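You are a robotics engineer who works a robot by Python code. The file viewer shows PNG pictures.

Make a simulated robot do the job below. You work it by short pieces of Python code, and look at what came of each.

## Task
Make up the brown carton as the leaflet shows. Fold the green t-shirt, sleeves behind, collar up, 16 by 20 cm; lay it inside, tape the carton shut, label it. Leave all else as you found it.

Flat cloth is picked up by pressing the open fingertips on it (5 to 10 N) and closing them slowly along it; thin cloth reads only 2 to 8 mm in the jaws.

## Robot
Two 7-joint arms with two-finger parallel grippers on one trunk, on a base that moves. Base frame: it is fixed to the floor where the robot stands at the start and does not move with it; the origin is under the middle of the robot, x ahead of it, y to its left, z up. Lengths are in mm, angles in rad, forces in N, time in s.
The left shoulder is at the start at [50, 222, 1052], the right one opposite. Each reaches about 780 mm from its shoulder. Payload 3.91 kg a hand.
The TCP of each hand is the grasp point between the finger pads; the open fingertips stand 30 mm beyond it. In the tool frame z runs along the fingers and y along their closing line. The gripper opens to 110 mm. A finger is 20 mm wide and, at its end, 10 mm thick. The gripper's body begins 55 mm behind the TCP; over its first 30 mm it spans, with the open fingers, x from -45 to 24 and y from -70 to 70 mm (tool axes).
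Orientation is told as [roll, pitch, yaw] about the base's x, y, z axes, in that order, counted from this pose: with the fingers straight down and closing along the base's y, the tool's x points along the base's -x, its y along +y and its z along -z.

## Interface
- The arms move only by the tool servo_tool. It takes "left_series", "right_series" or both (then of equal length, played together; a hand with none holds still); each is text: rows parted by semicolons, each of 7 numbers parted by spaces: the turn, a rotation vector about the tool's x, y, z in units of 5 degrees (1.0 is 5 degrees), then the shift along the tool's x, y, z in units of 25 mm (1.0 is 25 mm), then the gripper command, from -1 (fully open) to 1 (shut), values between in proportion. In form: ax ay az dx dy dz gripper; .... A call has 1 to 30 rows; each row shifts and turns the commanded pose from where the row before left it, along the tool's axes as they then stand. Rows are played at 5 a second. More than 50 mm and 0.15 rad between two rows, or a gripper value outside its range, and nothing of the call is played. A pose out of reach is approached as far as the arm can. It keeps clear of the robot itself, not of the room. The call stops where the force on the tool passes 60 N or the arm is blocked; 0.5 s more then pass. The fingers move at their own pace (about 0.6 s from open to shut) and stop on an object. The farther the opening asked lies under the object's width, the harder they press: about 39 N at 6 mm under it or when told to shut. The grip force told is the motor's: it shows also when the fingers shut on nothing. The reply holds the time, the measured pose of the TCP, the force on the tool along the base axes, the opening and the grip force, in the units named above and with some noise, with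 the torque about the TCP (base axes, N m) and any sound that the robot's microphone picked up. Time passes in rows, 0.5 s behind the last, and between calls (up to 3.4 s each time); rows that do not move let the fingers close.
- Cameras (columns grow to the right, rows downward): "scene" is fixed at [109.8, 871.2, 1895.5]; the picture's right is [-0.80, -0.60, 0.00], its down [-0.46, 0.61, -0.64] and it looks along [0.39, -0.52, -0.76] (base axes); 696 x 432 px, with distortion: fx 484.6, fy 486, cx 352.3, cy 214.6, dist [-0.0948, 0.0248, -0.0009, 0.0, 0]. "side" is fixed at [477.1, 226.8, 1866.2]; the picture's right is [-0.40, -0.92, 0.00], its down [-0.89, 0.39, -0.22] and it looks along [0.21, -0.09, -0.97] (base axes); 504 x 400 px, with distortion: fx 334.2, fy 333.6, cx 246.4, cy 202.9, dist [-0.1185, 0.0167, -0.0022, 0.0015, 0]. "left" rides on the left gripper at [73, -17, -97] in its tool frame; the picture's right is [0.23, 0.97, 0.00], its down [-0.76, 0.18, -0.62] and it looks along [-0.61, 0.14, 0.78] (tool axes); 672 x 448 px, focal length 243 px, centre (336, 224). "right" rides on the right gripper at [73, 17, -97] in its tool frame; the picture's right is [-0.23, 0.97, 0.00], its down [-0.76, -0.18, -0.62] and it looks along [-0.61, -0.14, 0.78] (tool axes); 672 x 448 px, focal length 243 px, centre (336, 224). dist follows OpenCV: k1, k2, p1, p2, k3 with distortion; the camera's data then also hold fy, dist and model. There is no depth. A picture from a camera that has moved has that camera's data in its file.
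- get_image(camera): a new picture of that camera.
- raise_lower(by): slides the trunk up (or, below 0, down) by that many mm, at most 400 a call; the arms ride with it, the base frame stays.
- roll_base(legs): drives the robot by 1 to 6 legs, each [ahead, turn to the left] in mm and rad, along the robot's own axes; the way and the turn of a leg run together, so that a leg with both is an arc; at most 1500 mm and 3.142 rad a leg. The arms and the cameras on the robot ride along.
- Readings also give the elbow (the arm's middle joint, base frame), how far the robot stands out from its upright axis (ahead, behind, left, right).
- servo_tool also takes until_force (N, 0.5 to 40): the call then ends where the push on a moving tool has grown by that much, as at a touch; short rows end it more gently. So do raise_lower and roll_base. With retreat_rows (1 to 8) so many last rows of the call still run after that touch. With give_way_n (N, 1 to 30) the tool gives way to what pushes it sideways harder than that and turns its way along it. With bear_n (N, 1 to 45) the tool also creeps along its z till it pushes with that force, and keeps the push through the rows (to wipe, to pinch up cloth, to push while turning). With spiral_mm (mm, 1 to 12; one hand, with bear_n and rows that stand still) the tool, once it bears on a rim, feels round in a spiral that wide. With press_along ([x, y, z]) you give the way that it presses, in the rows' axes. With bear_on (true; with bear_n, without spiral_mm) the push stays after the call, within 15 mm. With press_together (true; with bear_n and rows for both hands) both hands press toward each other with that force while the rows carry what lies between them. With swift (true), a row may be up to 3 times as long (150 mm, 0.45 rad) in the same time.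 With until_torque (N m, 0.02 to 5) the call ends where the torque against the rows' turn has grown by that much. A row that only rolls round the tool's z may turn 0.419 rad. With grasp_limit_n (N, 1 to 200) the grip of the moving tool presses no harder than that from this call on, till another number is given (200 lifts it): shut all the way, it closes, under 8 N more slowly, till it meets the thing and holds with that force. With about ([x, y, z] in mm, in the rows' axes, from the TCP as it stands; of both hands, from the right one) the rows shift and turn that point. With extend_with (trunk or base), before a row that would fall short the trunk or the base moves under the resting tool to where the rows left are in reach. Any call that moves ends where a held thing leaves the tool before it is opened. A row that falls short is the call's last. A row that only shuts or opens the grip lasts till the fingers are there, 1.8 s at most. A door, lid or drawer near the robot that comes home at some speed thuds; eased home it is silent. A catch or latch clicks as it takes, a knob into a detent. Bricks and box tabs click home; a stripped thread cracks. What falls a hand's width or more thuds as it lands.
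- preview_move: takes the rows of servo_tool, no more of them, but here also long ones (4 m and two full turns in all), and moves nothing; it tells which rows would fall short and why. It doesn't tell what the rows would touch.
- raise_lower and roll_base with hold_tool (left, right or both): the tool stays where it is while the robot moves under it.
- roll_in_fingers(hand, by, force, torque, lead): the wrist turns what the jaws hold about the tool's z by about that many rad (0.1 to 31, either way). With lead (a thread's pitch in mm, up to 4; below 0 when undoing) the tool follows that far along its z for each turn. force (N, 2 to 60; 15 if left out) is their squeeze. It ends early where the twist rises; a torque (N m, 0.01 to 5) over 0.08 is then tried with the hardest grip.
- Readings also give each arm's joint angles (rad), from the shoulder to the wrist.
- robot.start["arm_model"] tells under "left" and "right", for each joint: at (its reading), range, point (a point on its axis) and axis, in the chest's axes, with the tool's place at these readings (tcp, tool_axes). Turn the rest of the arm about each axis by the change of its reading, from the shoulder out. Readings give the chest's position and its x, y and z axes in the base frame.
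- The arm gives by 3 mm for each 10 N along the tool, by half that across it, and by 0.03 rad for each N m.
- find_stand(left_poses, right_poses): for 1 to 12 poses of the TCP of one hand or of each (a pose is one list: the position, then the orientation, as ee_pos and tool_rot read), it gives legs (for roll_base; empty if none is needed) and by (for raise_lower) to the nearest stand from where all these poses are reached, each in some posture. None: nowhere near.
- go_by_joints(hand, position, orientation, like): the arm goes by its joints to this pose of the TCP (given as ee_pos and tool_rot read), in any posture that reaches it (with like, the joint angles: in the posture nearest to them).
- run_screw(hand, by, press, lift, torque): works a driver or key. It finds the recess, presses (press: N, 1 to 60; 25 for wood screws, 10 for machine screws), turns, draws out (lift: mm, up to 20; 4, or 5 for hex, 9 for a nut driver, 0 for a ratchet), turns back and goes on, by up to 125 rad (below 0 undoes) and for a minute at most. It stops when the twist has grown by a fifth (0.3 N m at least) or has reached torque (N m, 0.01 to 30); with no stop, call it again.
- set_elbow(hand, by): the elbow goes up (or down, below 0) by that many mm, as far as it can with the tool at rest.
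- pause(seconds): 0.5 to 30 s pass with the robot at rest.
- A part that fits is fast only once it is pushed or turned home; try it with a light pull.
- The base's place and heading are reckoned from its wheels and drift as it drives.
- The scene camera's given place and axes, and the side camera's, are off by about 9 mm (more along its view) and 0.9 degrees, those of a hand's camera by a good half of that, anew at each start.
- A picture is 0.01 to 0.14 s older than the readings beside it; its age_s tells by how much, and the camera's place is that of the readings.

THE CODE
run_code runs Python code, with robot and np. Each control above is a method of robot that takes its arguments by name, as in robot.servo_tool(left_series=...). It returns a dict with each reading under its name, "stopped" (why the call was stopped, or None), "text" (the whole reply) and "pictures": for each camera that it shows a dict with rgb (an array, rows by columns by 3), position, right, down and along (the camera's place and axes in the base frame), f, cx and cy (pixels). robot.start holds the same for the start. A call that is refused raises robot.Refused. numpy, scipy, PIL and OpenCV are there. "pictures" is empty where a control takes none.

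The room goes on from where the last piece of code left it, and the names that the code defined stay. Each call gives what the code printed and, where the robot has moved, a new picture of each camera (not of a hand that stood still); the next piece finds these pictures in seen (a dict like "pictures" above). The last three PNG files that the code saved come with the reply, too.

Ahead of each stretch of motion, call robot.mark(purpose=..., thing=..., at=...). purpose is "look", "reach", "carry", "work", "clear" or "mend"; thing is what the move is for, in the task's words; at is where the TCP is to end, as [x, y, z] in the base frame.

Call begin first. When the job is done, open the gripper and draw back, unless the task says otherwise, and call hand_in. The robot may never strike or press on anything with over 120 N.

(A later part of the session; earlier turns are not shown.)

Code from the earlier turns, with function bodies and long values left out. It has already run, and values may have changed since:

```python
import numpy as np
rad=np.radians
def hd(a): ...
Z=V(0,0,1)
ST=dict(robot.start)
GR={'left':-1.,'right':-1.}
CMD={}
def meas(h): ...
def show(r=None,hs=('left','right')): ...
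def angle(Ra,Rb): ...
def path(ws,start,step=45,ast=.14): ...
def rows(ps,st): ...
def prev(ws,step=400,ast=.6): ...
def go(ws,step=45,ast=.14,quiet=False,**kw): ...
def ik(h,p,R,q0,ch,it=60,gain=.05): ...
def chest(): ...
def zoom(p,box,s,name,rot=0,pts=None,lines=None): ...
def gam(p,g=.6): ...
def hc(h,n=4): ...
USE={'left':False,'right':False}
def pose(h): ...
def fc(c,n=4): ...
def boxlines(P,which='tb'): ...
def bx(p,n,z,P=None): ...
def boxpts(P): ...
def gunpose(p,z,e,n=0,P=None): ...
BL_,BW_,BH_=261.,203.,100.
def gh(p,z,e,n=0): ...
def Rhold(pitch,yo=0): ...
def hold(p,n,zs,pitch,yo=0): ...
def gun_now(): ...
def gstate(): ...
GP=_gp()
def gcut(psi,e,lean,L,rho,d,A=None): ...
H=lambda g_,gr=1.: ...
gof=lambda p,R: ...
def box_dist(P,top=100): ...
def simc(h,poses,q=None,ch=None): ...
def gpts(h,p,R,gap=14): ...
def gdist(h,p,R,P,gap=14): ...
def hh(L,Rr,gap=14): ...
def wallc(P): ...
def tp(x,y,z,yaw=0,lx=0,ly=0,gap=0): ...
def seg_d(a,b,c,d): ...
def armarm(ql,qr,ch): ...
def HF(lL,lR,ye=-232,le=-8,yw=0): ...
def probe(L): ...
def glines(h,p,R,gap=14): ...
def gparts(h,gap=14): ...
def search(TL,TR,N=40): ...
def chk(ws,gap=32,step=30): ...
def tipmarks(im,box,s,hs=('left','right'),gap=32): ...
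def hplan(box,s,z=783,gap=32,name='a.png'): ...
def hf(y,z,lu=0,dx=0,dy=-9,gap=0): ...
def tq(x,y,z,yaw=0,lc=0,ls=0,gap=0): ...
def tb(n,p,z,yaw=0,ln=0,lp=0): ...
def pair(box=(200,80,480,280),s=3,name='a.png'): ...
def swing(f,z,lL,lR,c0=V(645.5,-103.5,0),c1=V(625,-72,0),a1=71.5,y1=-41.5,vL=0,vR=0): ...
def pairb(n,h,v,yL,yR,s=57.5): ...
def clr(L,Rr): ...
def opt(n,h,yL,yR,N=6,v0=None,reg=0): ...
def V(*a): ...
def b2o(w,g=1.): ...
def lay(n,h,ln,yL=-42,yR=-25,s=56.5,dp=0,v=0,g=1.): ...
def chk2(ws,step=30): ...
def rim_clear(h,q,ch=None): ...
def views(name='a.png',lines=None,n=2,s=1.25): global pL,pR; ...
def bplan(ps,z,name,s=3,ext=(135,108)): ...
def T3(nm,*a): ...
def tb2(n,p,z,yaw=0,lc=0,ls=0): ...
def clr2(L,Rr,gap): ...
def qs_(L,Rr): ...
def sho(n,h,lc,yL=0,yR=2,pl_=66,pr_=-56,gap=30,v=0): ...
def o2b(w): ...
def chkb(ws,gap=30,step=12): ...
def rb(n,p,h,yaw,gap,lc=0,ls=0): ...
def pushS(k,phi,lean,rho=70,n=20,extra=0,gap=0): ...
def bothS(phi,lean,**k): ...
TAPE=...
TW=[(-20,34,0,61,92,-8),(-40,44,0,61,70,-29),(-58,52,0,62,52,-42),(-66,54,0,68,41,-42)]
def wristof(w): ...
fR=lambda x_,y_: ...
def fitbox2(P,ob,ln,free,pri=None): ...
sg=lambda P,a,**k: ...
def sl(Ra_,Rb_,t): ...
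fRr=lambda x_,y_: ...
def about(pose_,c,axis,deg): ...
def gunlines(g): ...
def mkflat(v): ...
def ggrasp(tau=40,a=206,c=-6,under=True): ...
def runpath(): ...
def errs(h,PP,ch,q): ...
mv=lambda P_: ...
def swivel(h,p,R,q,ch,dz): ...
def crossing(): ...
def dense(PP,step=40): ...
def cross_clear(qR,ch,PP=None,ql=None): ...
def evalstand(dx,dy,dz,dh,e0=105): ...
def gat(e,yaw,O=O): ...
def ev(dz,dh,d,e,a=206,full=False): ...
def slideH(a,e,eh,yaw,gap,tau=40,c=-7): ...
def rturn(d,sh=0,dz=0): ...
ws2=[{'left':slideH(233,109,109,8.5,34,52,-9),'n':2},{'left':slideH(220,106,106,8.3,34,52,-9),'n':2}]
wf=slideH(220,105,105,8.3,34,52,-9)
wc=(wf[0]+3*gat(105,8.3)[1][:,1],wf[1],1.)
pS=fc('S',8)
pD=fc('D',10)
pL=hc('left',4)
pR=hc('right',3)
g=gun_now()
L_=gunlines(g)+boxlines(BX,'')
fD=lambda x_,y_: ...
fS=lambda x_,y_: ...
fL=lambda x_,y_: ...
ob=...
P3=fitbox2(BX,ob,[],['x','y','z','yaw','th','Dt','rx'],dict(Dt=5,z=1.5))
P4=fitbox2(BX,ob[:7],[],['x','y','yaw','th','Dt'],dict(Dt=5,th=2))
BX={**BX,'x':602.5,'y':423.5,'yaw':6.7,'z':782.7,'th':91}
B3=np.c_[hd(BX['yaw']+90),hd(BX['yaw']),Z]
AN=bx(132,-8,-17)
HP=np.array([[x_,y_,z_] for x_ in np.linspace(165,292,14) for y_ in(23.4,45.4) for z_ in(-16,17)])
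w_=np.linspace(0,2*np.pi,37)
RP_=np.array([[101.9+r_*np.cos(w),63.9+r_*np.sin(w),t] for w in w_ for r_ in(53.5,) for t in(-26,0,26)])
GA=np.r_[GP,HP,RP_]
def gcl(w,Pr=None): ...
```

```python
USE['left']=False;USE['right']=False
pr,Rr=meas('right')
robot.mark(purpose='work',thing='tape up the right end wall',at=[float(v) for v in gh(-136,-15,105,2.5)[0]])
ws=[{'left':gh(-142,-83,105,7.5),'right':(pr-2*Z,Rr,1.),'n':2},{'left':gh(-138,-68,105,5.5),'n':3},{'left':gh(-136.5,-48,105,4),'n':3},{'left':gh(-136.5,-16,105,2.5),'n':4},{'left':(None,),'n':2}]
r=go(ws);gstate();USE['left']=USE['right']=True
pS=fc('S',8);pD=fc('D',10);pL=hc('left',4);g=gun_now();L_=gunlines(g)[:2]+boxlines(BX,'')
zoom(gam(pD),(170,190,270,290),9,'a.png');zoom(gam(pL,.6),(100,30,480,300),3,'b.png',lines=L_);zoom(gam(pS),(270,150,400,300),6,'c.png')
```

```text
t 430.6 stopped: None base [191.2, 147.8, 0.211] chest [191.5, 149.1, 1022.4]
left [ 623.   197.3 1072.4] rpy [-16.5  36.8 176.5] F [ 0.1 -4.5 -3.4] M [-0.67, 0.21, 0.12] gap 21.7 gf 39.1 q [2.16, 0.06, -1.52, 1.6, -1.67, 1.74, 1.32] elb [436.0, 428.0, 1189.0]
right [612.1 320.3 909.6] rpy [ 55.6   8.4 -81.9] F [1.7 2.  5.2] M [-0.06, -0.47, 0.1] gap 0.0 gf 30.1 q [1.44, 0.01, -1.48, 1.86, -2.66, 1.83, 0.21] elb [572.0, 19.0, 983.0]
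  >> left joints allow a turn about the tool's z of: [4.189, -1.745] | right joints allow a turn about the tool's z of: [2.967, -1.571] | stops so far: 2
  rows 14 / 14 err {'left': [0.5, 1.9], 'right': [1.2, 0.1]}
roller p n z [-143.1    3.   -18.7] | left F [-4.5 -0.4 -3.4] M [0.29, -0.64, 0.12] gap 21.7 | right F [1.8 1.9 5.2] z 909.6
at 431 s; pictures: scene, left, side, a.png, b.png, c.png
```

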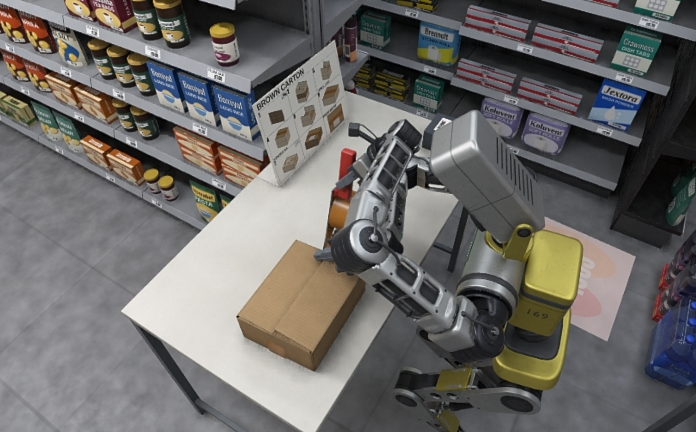

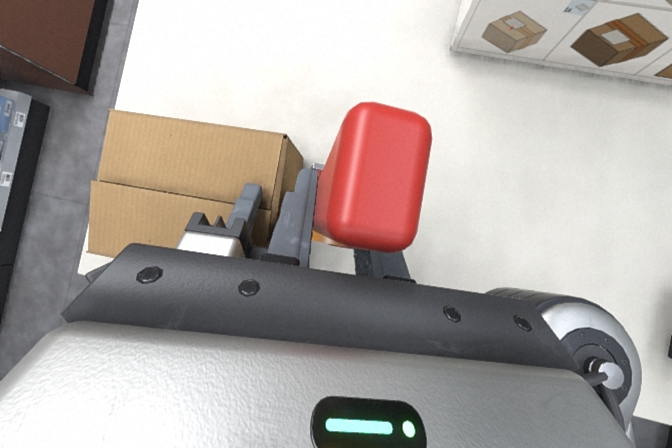

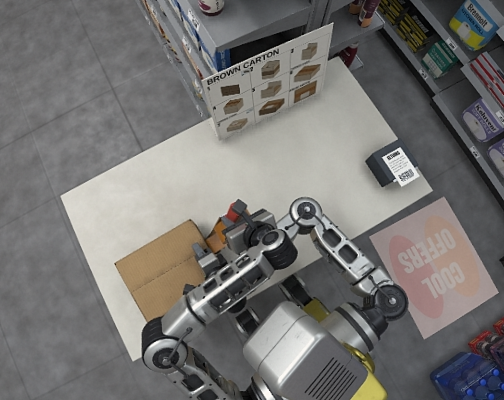

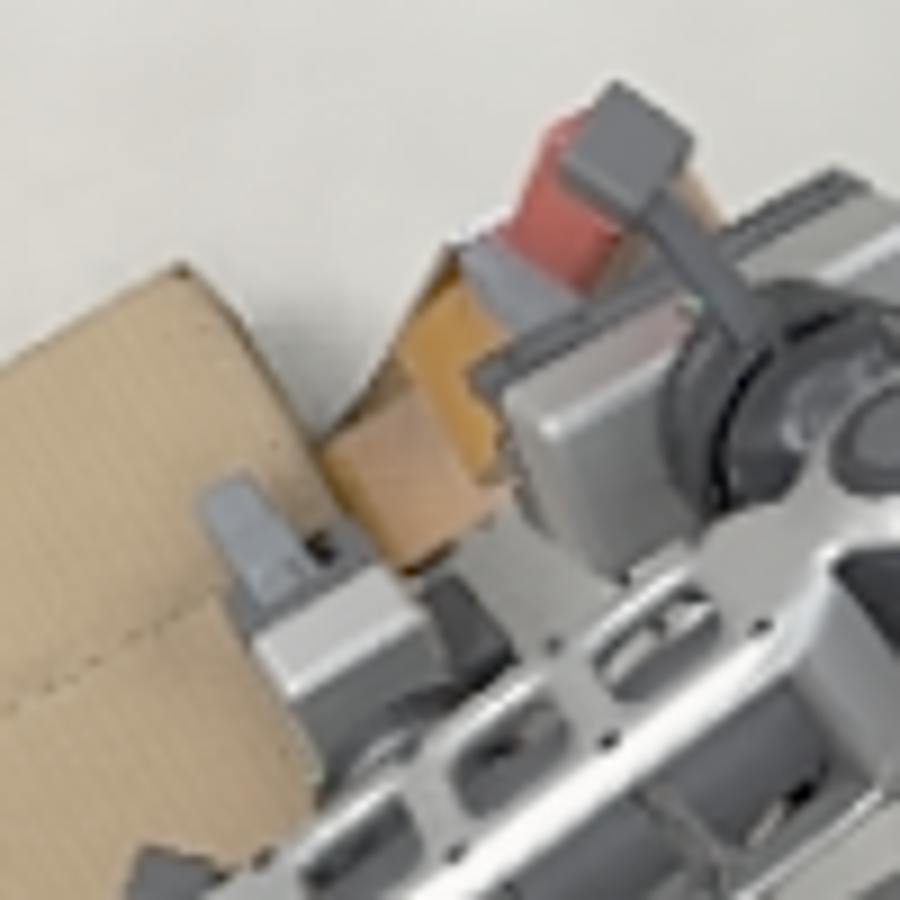

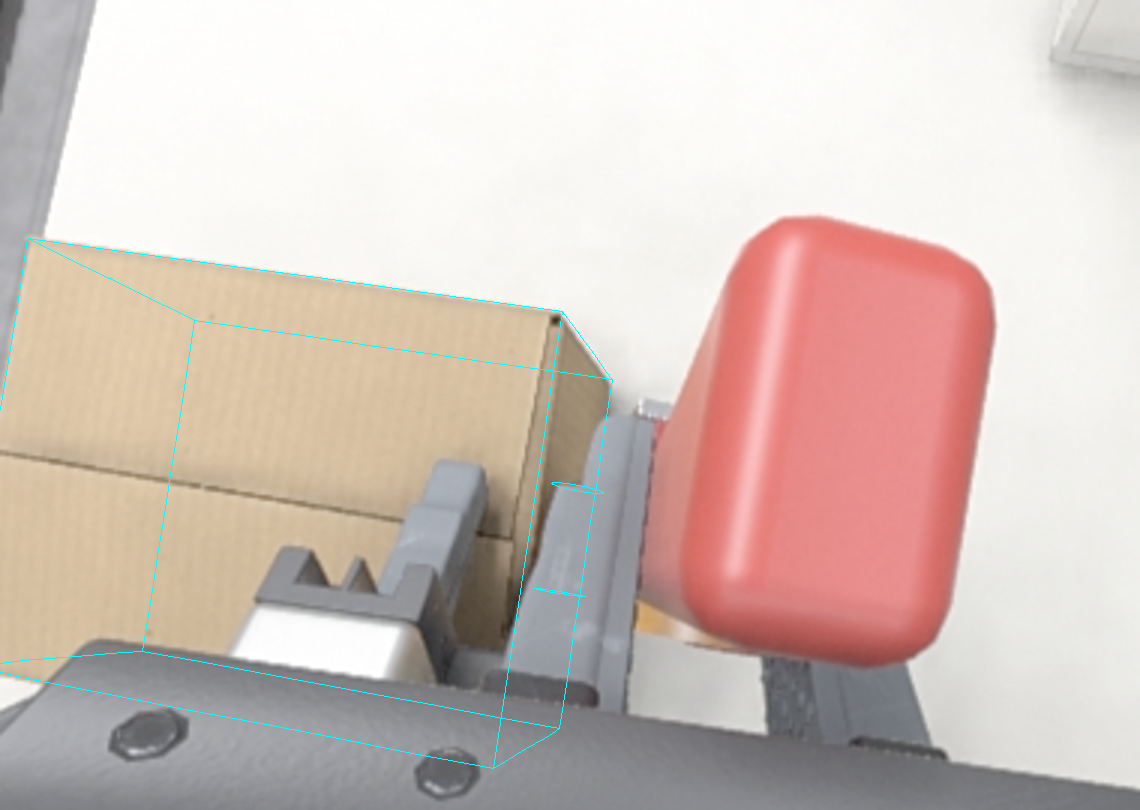

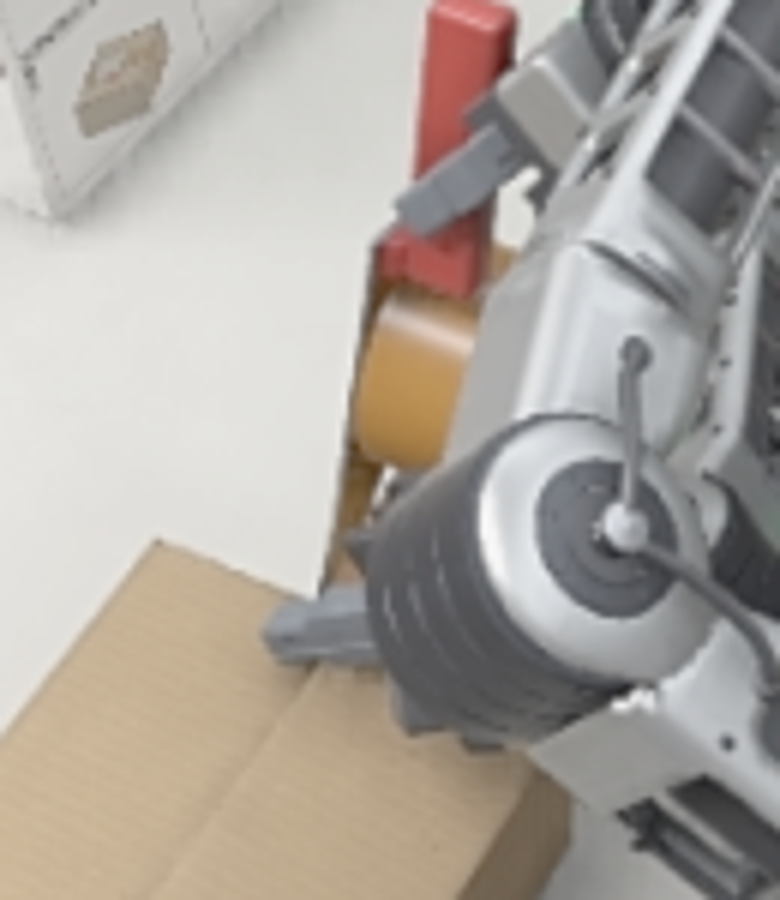

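```python
cr=CMD['right'];pv=B3[:,0]
robot.mark(purpose='mend',thing='steady the carton for taping',at=[float(v) for v in cr[0]+50*pv])
ws=[{'left':gh(-142,-16,105,2.5),'right':(cr[0]+8*Z,cr[1],1.),'n':2},{'right':(cr[0]+8*Z+50*pv,cr[1],1.),'n':3},{'right':(cr[0]+50*pv,cr[1],1.),'n':2}]
r=go(ws);gstate()
pS=fc('S',8);pD=fc('D',10);pL=hc('left',4);g=gun_now();L_=gunlines(g)[:2]+boxlines(BX,'')
zoom(gam(pD),(100,170,290,335),5,'a.png',lines=L_);zoom(gam(pL,.6),(60,30,440,300),3,'b.png',lines=L_);zoom(gam(pS),(225,150,420,380),4.5,'c.png',lines=L_)
```

```text
t 432.3 stopped: None base [191.2, 147.8, 0.211] chest [191.4, 148.8, 1022.3]
left [ 623.3  192.  1072.7] rpy [-17.9  36.6 175.7] F [ 0.8 -1.7 -2.3] M [0.0, 0.5, 0.12] gap 21.7 gf 39.1 q [2.17, 0.04, -1.52, 1.58, -1.67, 1.75, 1.31] elb [437.0, 420.0, 1190.0]
right [606.9 368.8 909.4] rpy [ 55.5   8.1 -82.1] F [ 0.5 -2.   5.8] M [-0.1, -0.44, 0.06] gap 0.0 gf 30.0 q [1.64, -0.15, -1.65, 1.66, -2.46, 1.69, 0.36] elb [558.0, 65.0, 1042.0]
  >> left joints allow a turn about the tool's z of: [4.189, -1.745] | right joints allow a turn about the tool's z of: [2.967, -0.349] | stops so far: 2
  rows 7 / 7 err {'left': [0.6, 0.7], 'right': [1.7, 0.3]}
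roller p n z [-144.3    2.7  -16.7] | left F [-1.8  0.6 -2.3] M [0.5, 0.06, 0.12] gap 21.7 | right F [-2.   0.3  5.8] z 909.4
at 432 s; pictures: scene, right, left, side, a.png, b.png, c.png
```

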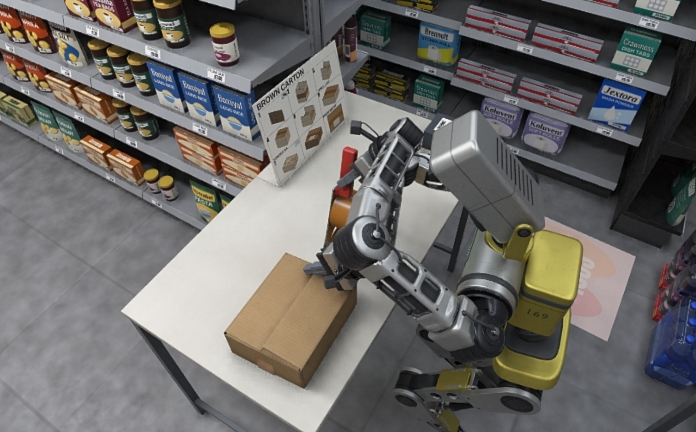

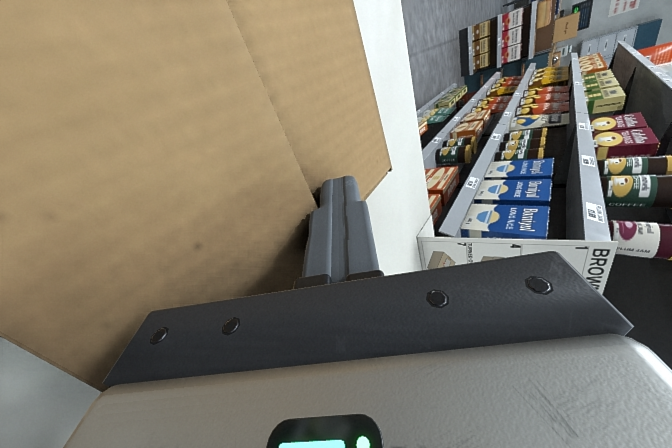

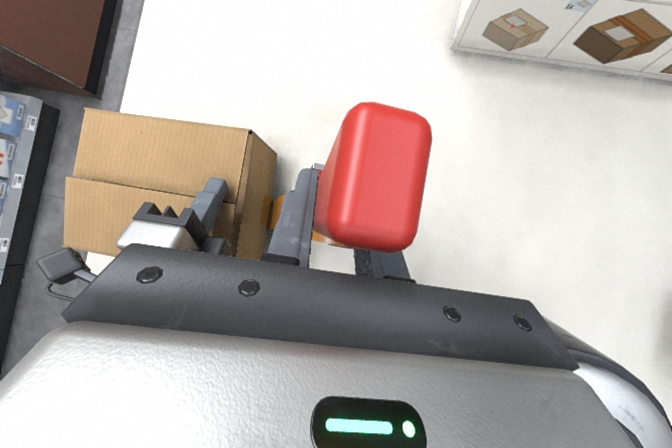

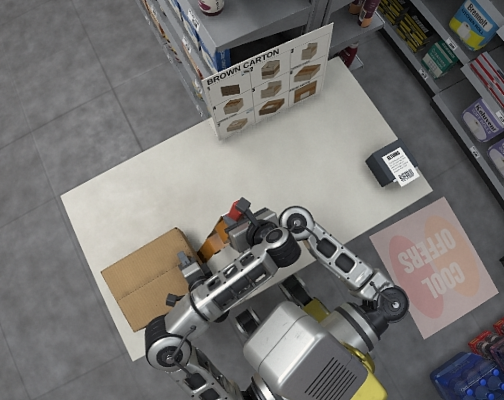

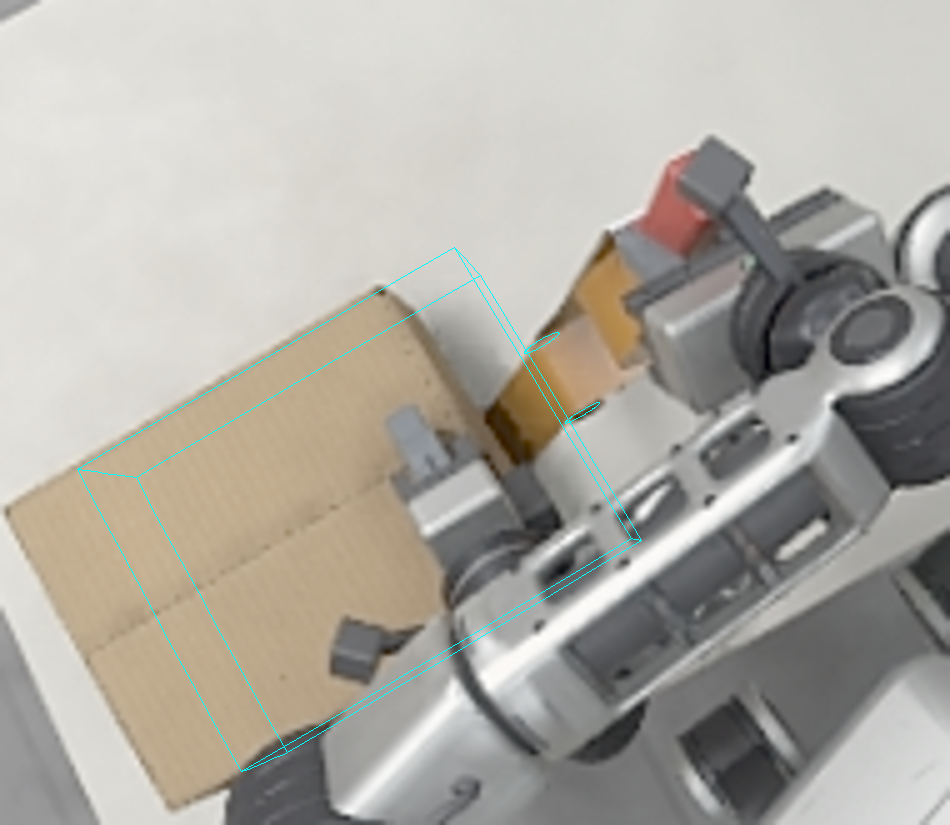

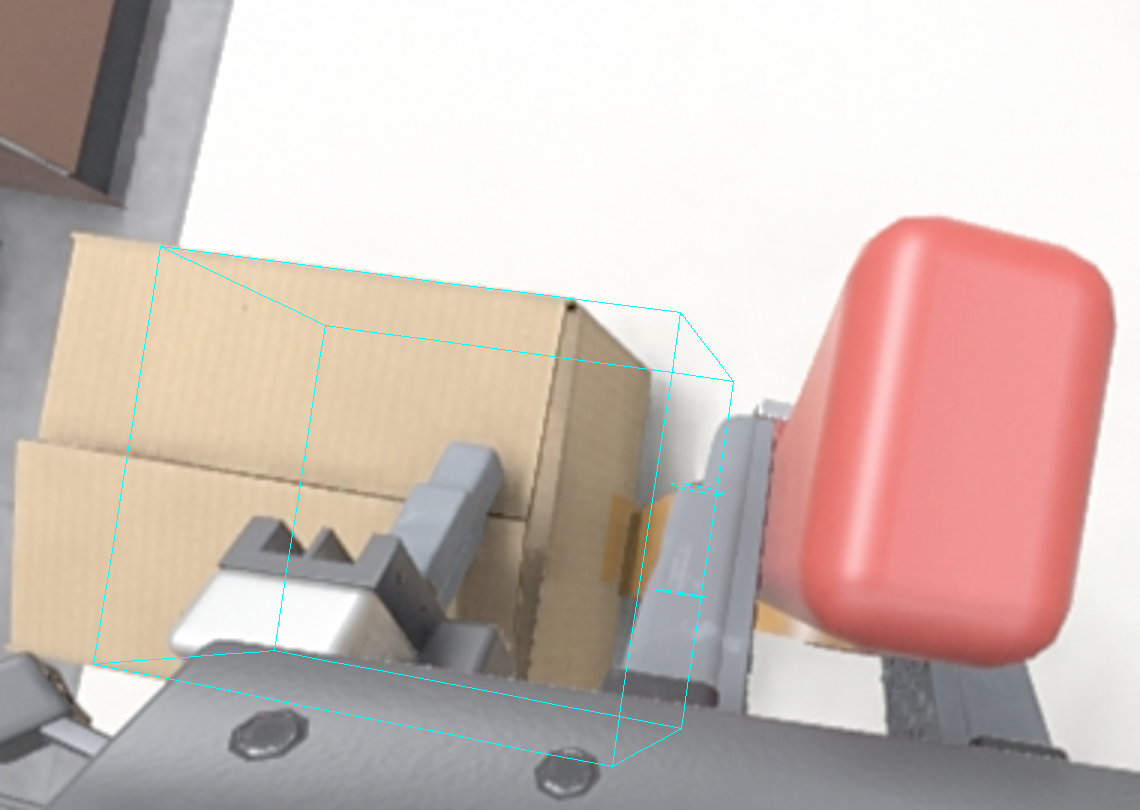

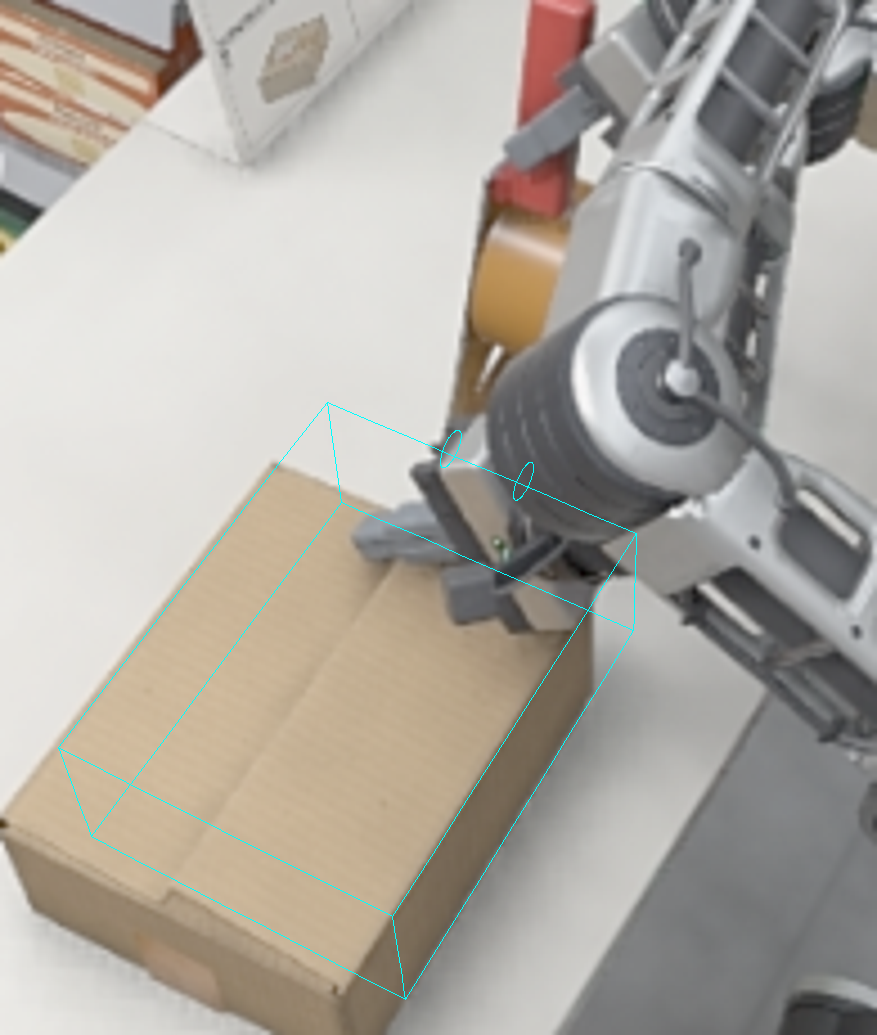

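```python
pL=hc('left',12);pD=fc('D',16);pR=hc('right',3)
fD=lambda x_,y_:(100+x_/5-.5,170+y_/5-.5);fS=lambda x_,y_:(225+x_/4.5-.5,150+y_/4.5-.5);fL=lambda x_,y_:(60+x_/3-.5,30+y_/3-.5)
ob=[(pL,'BCu',fL(577,300)),(pL,'BCl',fL(651,372)),(pL,'ABu',fL(73,233)),(pL,'Dt0',fL(523,521)),(pL,'Dt1',fL(19,440)),(pR,'BCu',(392.5,169.5)),
    (pD,'BCu',fD(382,287)),(pD,'ABu',fD(4,510)),(pD,'DAu',fD(172,810)),(pS,'BCu',fS(274,461)),(pS,'DAu',fS(336,992)),(pS,'Dt1',fS(173,888))]
P3=fitbox2({**BX,'x':597,'y':473},ob,[],['x','y','yaw','th','Dt'],dict(Dt=5,th=2))
BX={**BX,**{k:P3[k] for k in('x','y','yaw')}};B3=np.c_[hd(BX['yaw']+90),hd(BX['yaw']),Z]
grid=[[bx(-131.5,-40,z_),bx(-131.5,40,z_)] for z_ in(-100,-75,-50,-25,0)]+[[bx(-131.5,n_,-100),bx(-131.5,n_,0)] for n_ in(-24,24)]
zoom(gam(pL,.6),(225,170,305,250),11,'a.png',lines=grid);zoom(gam(pL,.6),(225,170,305,250),11,'b.png');zoom(gam(pD,.6),(180,220,240,280),14,'c.png',lines=grid)
gstate()
```

```text
{'x': 597.6, 'y': 471.6, 'yaw': 6.7, 'th': 91.4, 'Dt': 84.4}
res [-0.3 -0.7  0.5 -1.1 -0.3  0.1  1.1  0.5 -0.4 -0.3 -0.5 -0.   0.2  0.1  0.3 -0.2 -0.6  0.4  1.3 -0.1  0.7  0.9 -0.5 -0.2]
roller p n z [-192.6    2.1  -16.7] | left F [-1.8  0.6 -2.3] M [0.5, 0.06, 0.12] gap 21.7 | right F [-2.   0.3  5.8] z 909.4
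at 432 s; pictures: a.png, b.png, c.png
```

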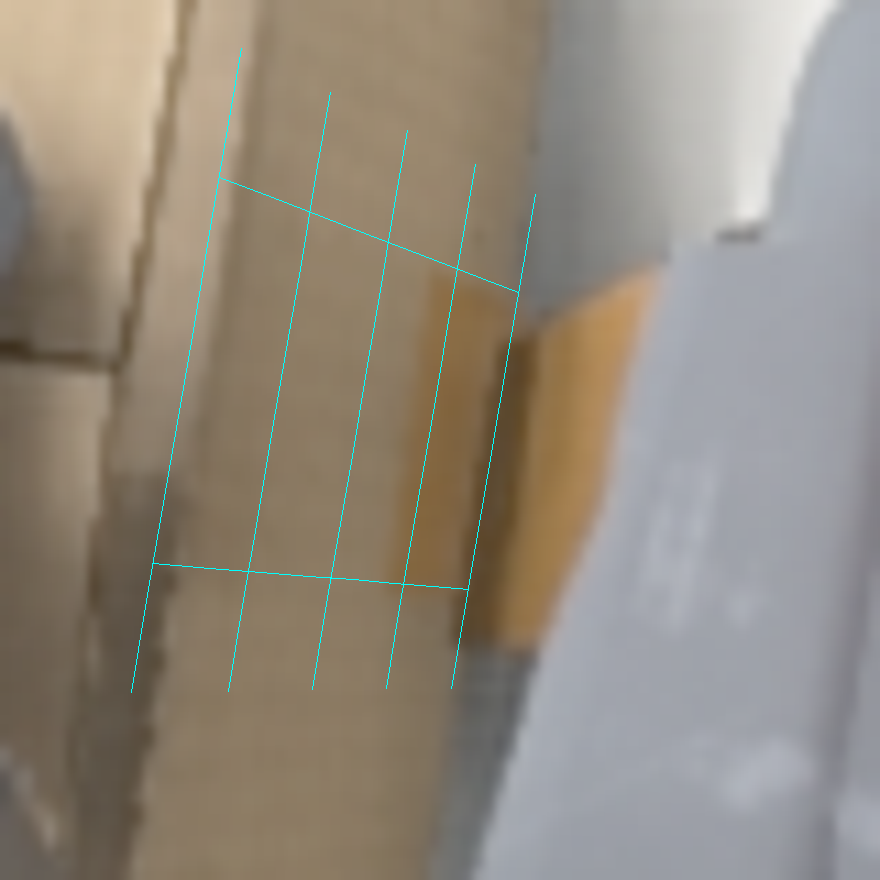

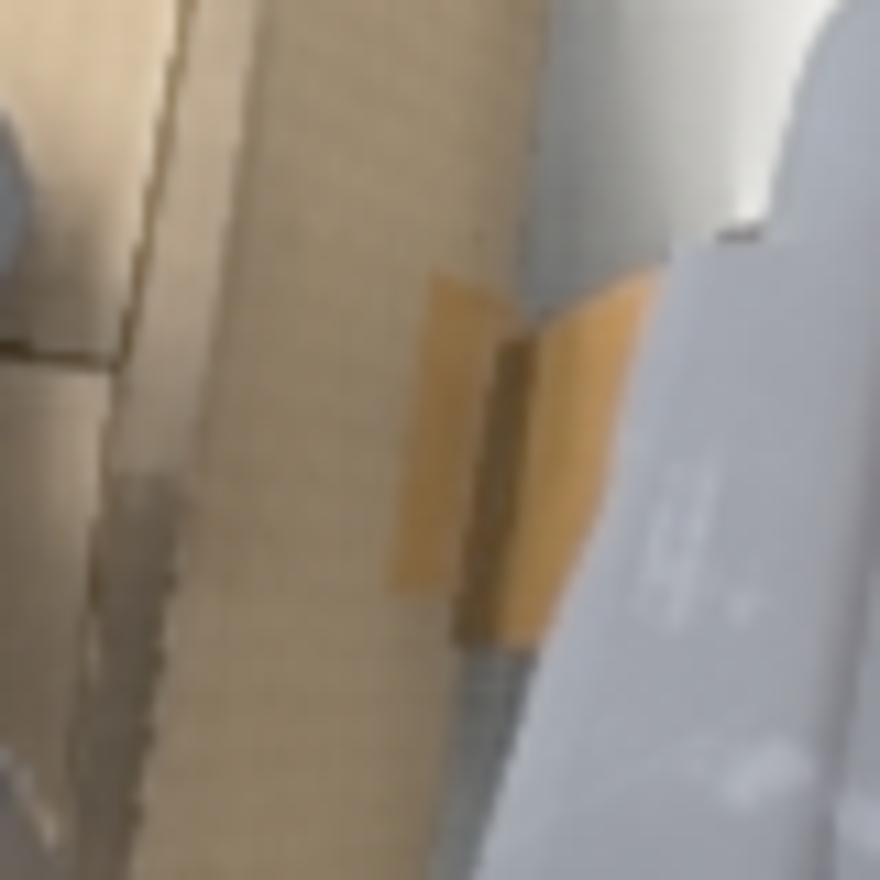

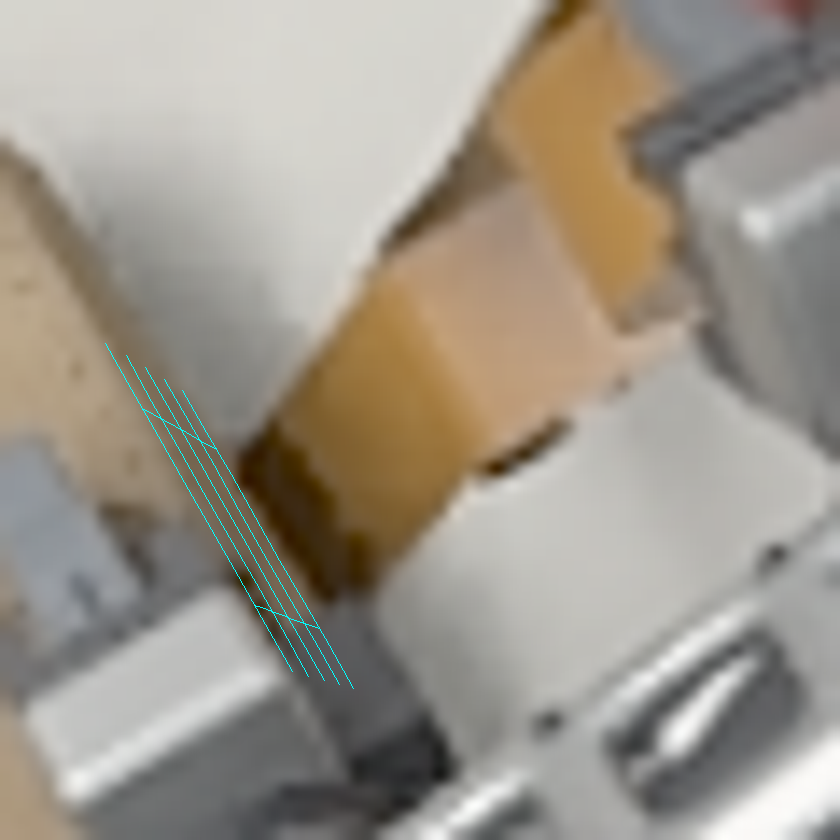

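```python
BXs=dict(BX);c_=chest();qL=np.array(ST['left_joint angles']);qRr=np.array(ST['right_joint angles'])
def setbox(**k):
    global BX,B3,AN
    BX={**BX,**k};B3=np.c_[hd(BX['yaw']+90),hd(BX['yaw']),Z];AN=bx(132,-8,-17)
for x_,y_ in((600,400),(585,400),(570,400),(600,370),(585,370),(570,370),(555,385)):
    setbox(x=x_,y=y_,yaw=7.)
    Pr=hold(-45,15.5,4.5,36,8);q,e1,ea,el=ik('right',*Pr[:2],qRr,c_,40,0.);q2,el2=swivel('right',*Pr[:2],q,c_,-400)
    w=gh(-138,-82,105);ql=ik('left',*w[:2],qL,c_,40)[0]
    print((x_,y_),'arms',armarm(ql,q,c_),armarm(ql,q2,c_),el.round(),el2.round(),errs('left',[w[:2]]+[gh(*w_) for w_ in TAPE[1:]]+[H(gcut(*w_)) for w_ in TW],c_,ql)[0])
setbox(**BXs)
```

```text
(600, 400) arms (56, 89) (119, 89) [ 567.   41. 1047.] [554.  46. 940.] [0, 0, 0, 0, 0, 0, 0, 0, 0, 0, 0, 0, 0, 13, 12, 18, 25]
(585, 400) arms (51, 89) (117, 89) [ 565.   46. 1047.] [552.  51. 939.] [0, 0, 0, 0, 0, 0, 0, 0, 0, 0, 0, 0, 0, 3, 13, 28, 35]
(570, 400) arms (48, 89) (116, 89) [ 563.   53. 1047.] [549.  57. 939.] [0, 0, 0, 0, 0, 0, 0, 0, 0, 0, 0, 0, 0, 0, 6, 18, 26]
(600, 370) arms (52, 89) (123, 89) [ 575.   14. 1049.] [559.  22. 930.] [0, 0, 0, 0, 0, 0, 0, 0, 0, 0, 0, 0, 0, 0, 9, 8, 13]
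(585, 370) arms (48, 89) (122, 89) [ 573.   21. 1048.] [557.  27. 929.] [0, 0, 0, 0, 0, 0, 0, 0, 0, 0, 0, 0, 0, 0, 16, 18, 22]
(570, 370) arms (45, 89) (118, 89) [ 571.   28. 1048.] [556.  33. 933.] [0, 0, 0, 0, 0, 0, 0, 0, 0, 0, 0, 0, 0, 0, 0, 23, 28]
(555, 385) arms (45, 89) (110, 89) [ 565.   48. 1047.] [554.  51. 945.] [0, 0, 0, 0, 0, 0, 0, 0, 0, 0, 0, 0, 0, 0, 6, 27, 31]
at 432 s; pictures: none, as the robot has not moved
```

```python
pv=B3[:,0];nv=B3[:,1];sh=-87*pv-6*nv
cl=CMD['left'];cr=CMD['right']
wsD=[{'left':(cl[0]+sh,cl[1],1.),'right':(cr[0]+sh,cr[1],1.),'n':5}]
pr,Rr=meas('right');print('tip',((pr+25*Rr[:,2]-6*Z-bx(0,0,0))@B3).round(1),'finger heading',np.degrees(np.arctan2(Rr[1,2],Rr[0,2]))-BX['yaw'])
c=bx(0,0,0)+sh;setbox(x=c[0],y=c[1]);print(BX['x'],BX['y'])
print(cr[0]+sh,hold(-101,15.5,3.5,36,7)[0],np.degrees(angle(cr[1],Rhold(36,7))))
def arcP(psi,pitch,p=-42,rho=85,dz=0,yo=9): return hold(p,BW_/2-rho*np.sin(rad(psi))+1.5*np.cos(rad(psi)),3+rho*np.cos(rad(psi))+1.5*np.sin(rad(psi))+dz,pitch,yo)
HOP=[hold(-101,12,25,34,7),hold(-101,4,47,30,7),hold(-101,-10,72,25,7),hold(-85,-8,92,22,8),hold(-50,35,92,22,9),arcP(45,24,dz=10),arcP(54,29),arcP(64,34),arcP(74,36),arcP(83,36),arcP(90,36,dz=-1)]
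ws=wsD+[{'right':w} for w in HOP]
prev(ws);chk2(ws)
gl=gof(cl[0]+sh,cl[1]);Gw=GA@gl[1].T+gl[0];print([round(gdist('right',*w[:2],Gw,0)) for w in HOP])
setbox(**BXs)
```

```text
tip [-100.7   17.9    6.7] finger heading 6.748356852428929
601.6854318148362 384.47272069355205
[610.3 282.8 908.4] [614.  280.8 908.2] 6.226655055166997
12 rows: left hand would fall short: row 1, 2 (row 1: the arm would meet the other arm; short by 34.0 mm and 0.0 rad; the last pose is in reach with the trunk moved by -50.0 mm; with extend_with the robot looks for a place from which the rows are in reach)
err 0.0 arms (116, 132) box 150 12 [ 2.2 -0.3 -1.5  1.3 -1.7  1.8  1.3] [ 1.7  0.1 -1.7  2.  -2.5  1.7  0.4]
err 0.0 arms (100, 116) box 150 27 [ 2.2 -0.3 -1.5  1.3 -1.7  1.8  1.3] [ 1.7  0.2 -1.6  2.  -2.4  1.7  0.3]
err 0.0 arms (90, 117) box 150 44 [ 2.2 -0.3 -1.5  1.3 -1.7  1.8  1.3] [ 1.8  0.1 -1.6  2.1 -2.4  1.8  0.3]
err 0.0 arms (79, 114) box 150 65 [ 2.2 -0.3 -1.5  1.3 -1.7  1.8  1.3] [ 1.8  0.1 -1.6  2.1 -2.5  1.9  0.4]
err 0.0 arms (69, 120) box 150 70 [ 2.2 -0.3 -1.5  1.3 -1.7  1.8  1.3] [ 1.8  0.1 -1.6  2.1 -2.5  1.8  0.3]
err 0.0 arms (64, 135) box 150 46 [ 2.2 -0.3 -1.5  1.3 -1.7  1.8  1.3] [ 1.8  0.  -1.6  1.9 -2.5  1.7  0.2]
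err 0.0 arms (72, 143) box 150 33 [ 2.2 -0.3 -1.5  1.3 -1.7  1.8  1.3] [ 1.8 -0.  -1.7  1.8 -2.5  1.7  0.2]
err 0.0 arms (80, 145) box 150 28 [ 2.2 -0.3 -1.5  1.3 -1.7  1.8  1.3] [ 1.8 -0.  -1.6  1.8 -2.5  1.6  0.3]
err 0.0 arms (85, 143) box 150 29 [ 2.2 -0.3 -1.5  1.3 -1.7  1.8  1.3] [ 1.7 -0.  -1.6  1.8 -2.4  1.6  0.2]
err 0.0 arms (92, 146) box 150 22 [ 2.2 -0.3 -1.5  1.3 -1.7  1.8  1.3] [ 1.7 -0.  -1.6  1.8 -2.4  1.6  0.3]
err 0.0 arms (99, 152) box 150 12 [ 2.2 -0.3 -1.5  1.3 -1.7  1.8  1.3] [ 1.7 -0.  -1.6  1.8 -2.4  1.6  0.3]
err 0.0 arms (105, 157) box 150 4 [ 2.2 -0.3 -1.5  1.3 -1.7  1.8  1.3] [ 1.7 -0.  -1.7  1.8 -2.4  1.6  0.3]
[71, 79, 93, 107, 123, 127, 121, 117, 111, 103, 97]
at 432 s; pictures: scene, side
```

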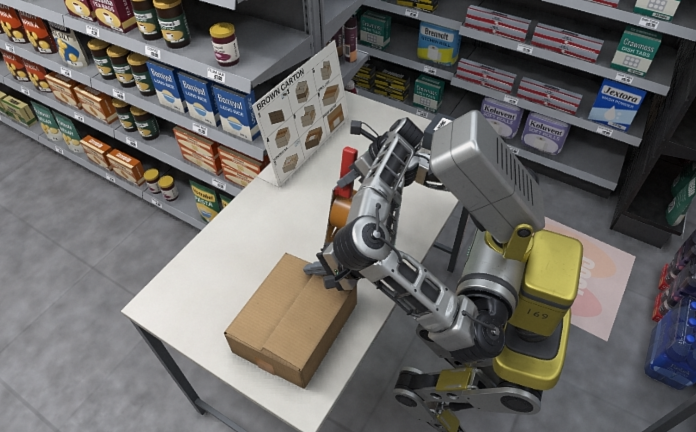

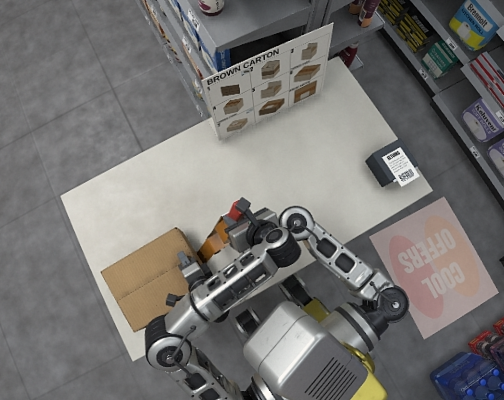

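```python
def variant(d,gp,gz,ge,show_=False):
    setbox(**BXs);sh=-d*B3[:,0]-6*B3[:,1];c=bx(0,0,0)+sh;setbox(x=c[0],y=c[1])
    wsD=[{'left':gh(gp,gz,ge,0),'right':(cr[0]+sh,cr[1],1.),'n':5}]
    HOP=[hold(-101,12,25,34,4),hold(-101,4,47,30,4),hold(-101,-10,72,25,4),hold(-85,-8,90,22,5),hold(-50,35,90,22,6),arcP(45,24,dz=10,yo=6),arcP(54,29,yo=6),arcP(64,34,yo=7),arcP(74,36,yo=8),arcP(83,36),arcP(90,36,dz=-1)]
    ws=wsD+[{'right':w} for w in HOP]
    gl=gunpose(gp,gz,ge);Gw=GA@gl[1].T+gl[0]
    print((d,gp,gz,ge),'gun-right',min(round(gdist('right',*w[:2],Gw,0)) for w in HOP),'min hh, arms',chk(ws,10)[:2],end=' ')
    hs=('left','right');st={h:(*pose(h),GR[h]) for h in hs};ps=path(ws,st,400,.6)
    print(robot.preview_move(**{h+'_series':rows(ps[h],st[h]) for h in hs})['text'][:150])
    P_=dict(BX);setbox(**BXs);return ws,P_
for v in((87,-160,-4,98),(87,-160,10,96),(87,-160,30,98),(65,-160,10,96),(65,-160,30,98)): variant(*v)
```

```text
(87, -160, -4, 98) gun-right 34 min hh, arms [84. 97.] every row is in reach
(87, -160, 10, 96) gun-right 31 min hh, arms [ 89. 114.] every row is in reach
(87, -160, 30, 98) gun-right 31 min hh, arms [109. 128.] every row is in reach
(65, -160, 10, 96) gun-right 31 min hh, arms [ 89. 116.] every row is in reach
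(65, -160, 30, 98) gun-right 31 min hh, arms [109. 131.] every row is in reach
at 432 s; pictures: scene, side
```

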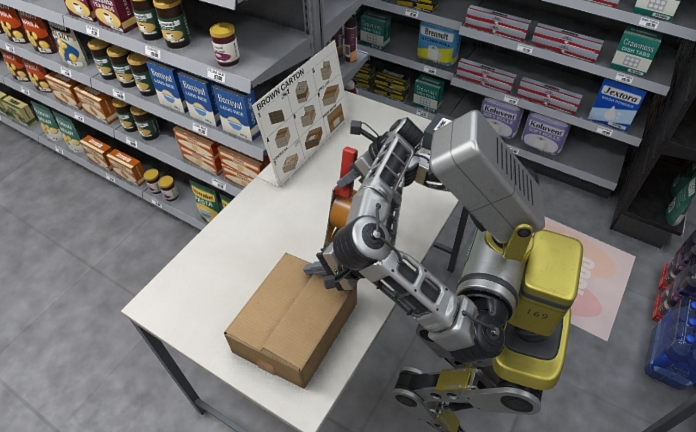

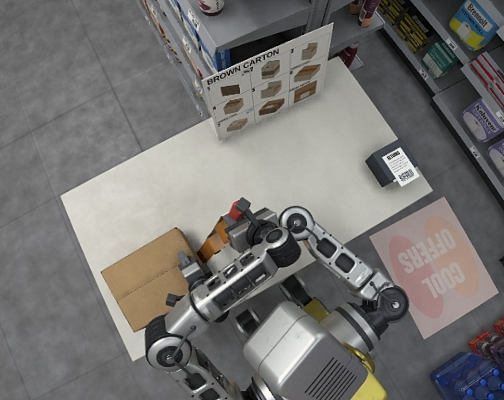

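```python
ws,Pn=variant(87,-160,0,98);setbox(**Pn)
robot.mark(purpose='mend',thing='brown carton (hold the flaps nearer the middle)',at=[float(v) for v in ws[-1]['right'][0]])
r=go(ws[:5]);gstate()
pS=fc('S',8);pD=fc('D',10);pL=hc('left',4);pR=hc('right',3);L_=boxlines({**BX,'Bt':45,'Dt':45},'t')
zoom(gam(pD),(100,170,290,335),5,'a.png',lines=L_);zoom(gam(pL,.6),(60,30,440,300),3,'b.png',lines=L_);zoom(gam(pS),(225,150,420,380),4.5,'c.png',lines=L_)
```

```text
(87, -160, 0, 98) gun-right 34 min hh, arms [ 87. 101.] every row is in reach
t 434.6 stopped: None base [191.2, 147.8, 0.211] chest [191.8, 149.2, 1021.5]
left [ 618.9  161.5 1097.6] rpy [  -9.1   37.6 -179.2] F [ 0.3 -0.8 -3.1] M [-0.07, 0.35, 0.03] gap 21.7 gf 38.7 q [2.19, -0.01, -1.45, 1.5, -1.64, 1.73, 1.35] elb [435.0, 405.0, 1196.0]
right [585.7 294.1 988.2] rpy [ 67.2   2.1 -78.4] F [ 1.9  1.1 -1.6] M [-0.03, -0.28, 0.03] gap 0.0 gf 30.6 q [1.93, 0.02, -1.67, 2.04, -2.37, 1.82, 0.42] elb [558.0, 14.0, 1123.0]
  >> left joints allow a turn about the tool's z of: [0.0, 0.0] | right joints allow a turn about the tool's z of: [2.793, 0.0] | stops so far: 2
  rows 9 / 9 err {'left': [1.5, 0.8], 'right': [2.5, 1.0]}
roller p n z [-161.5    0.3   -1. ] | left F [-0.8  0.2 -3.1] M [0.36, -0.03, 0.03] gap 21.7 | right F [ 0.9  2.  -1.6] z 988.2
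at 435 s; pictures: scene, right, left, side, a.png, b.png, c.png
```

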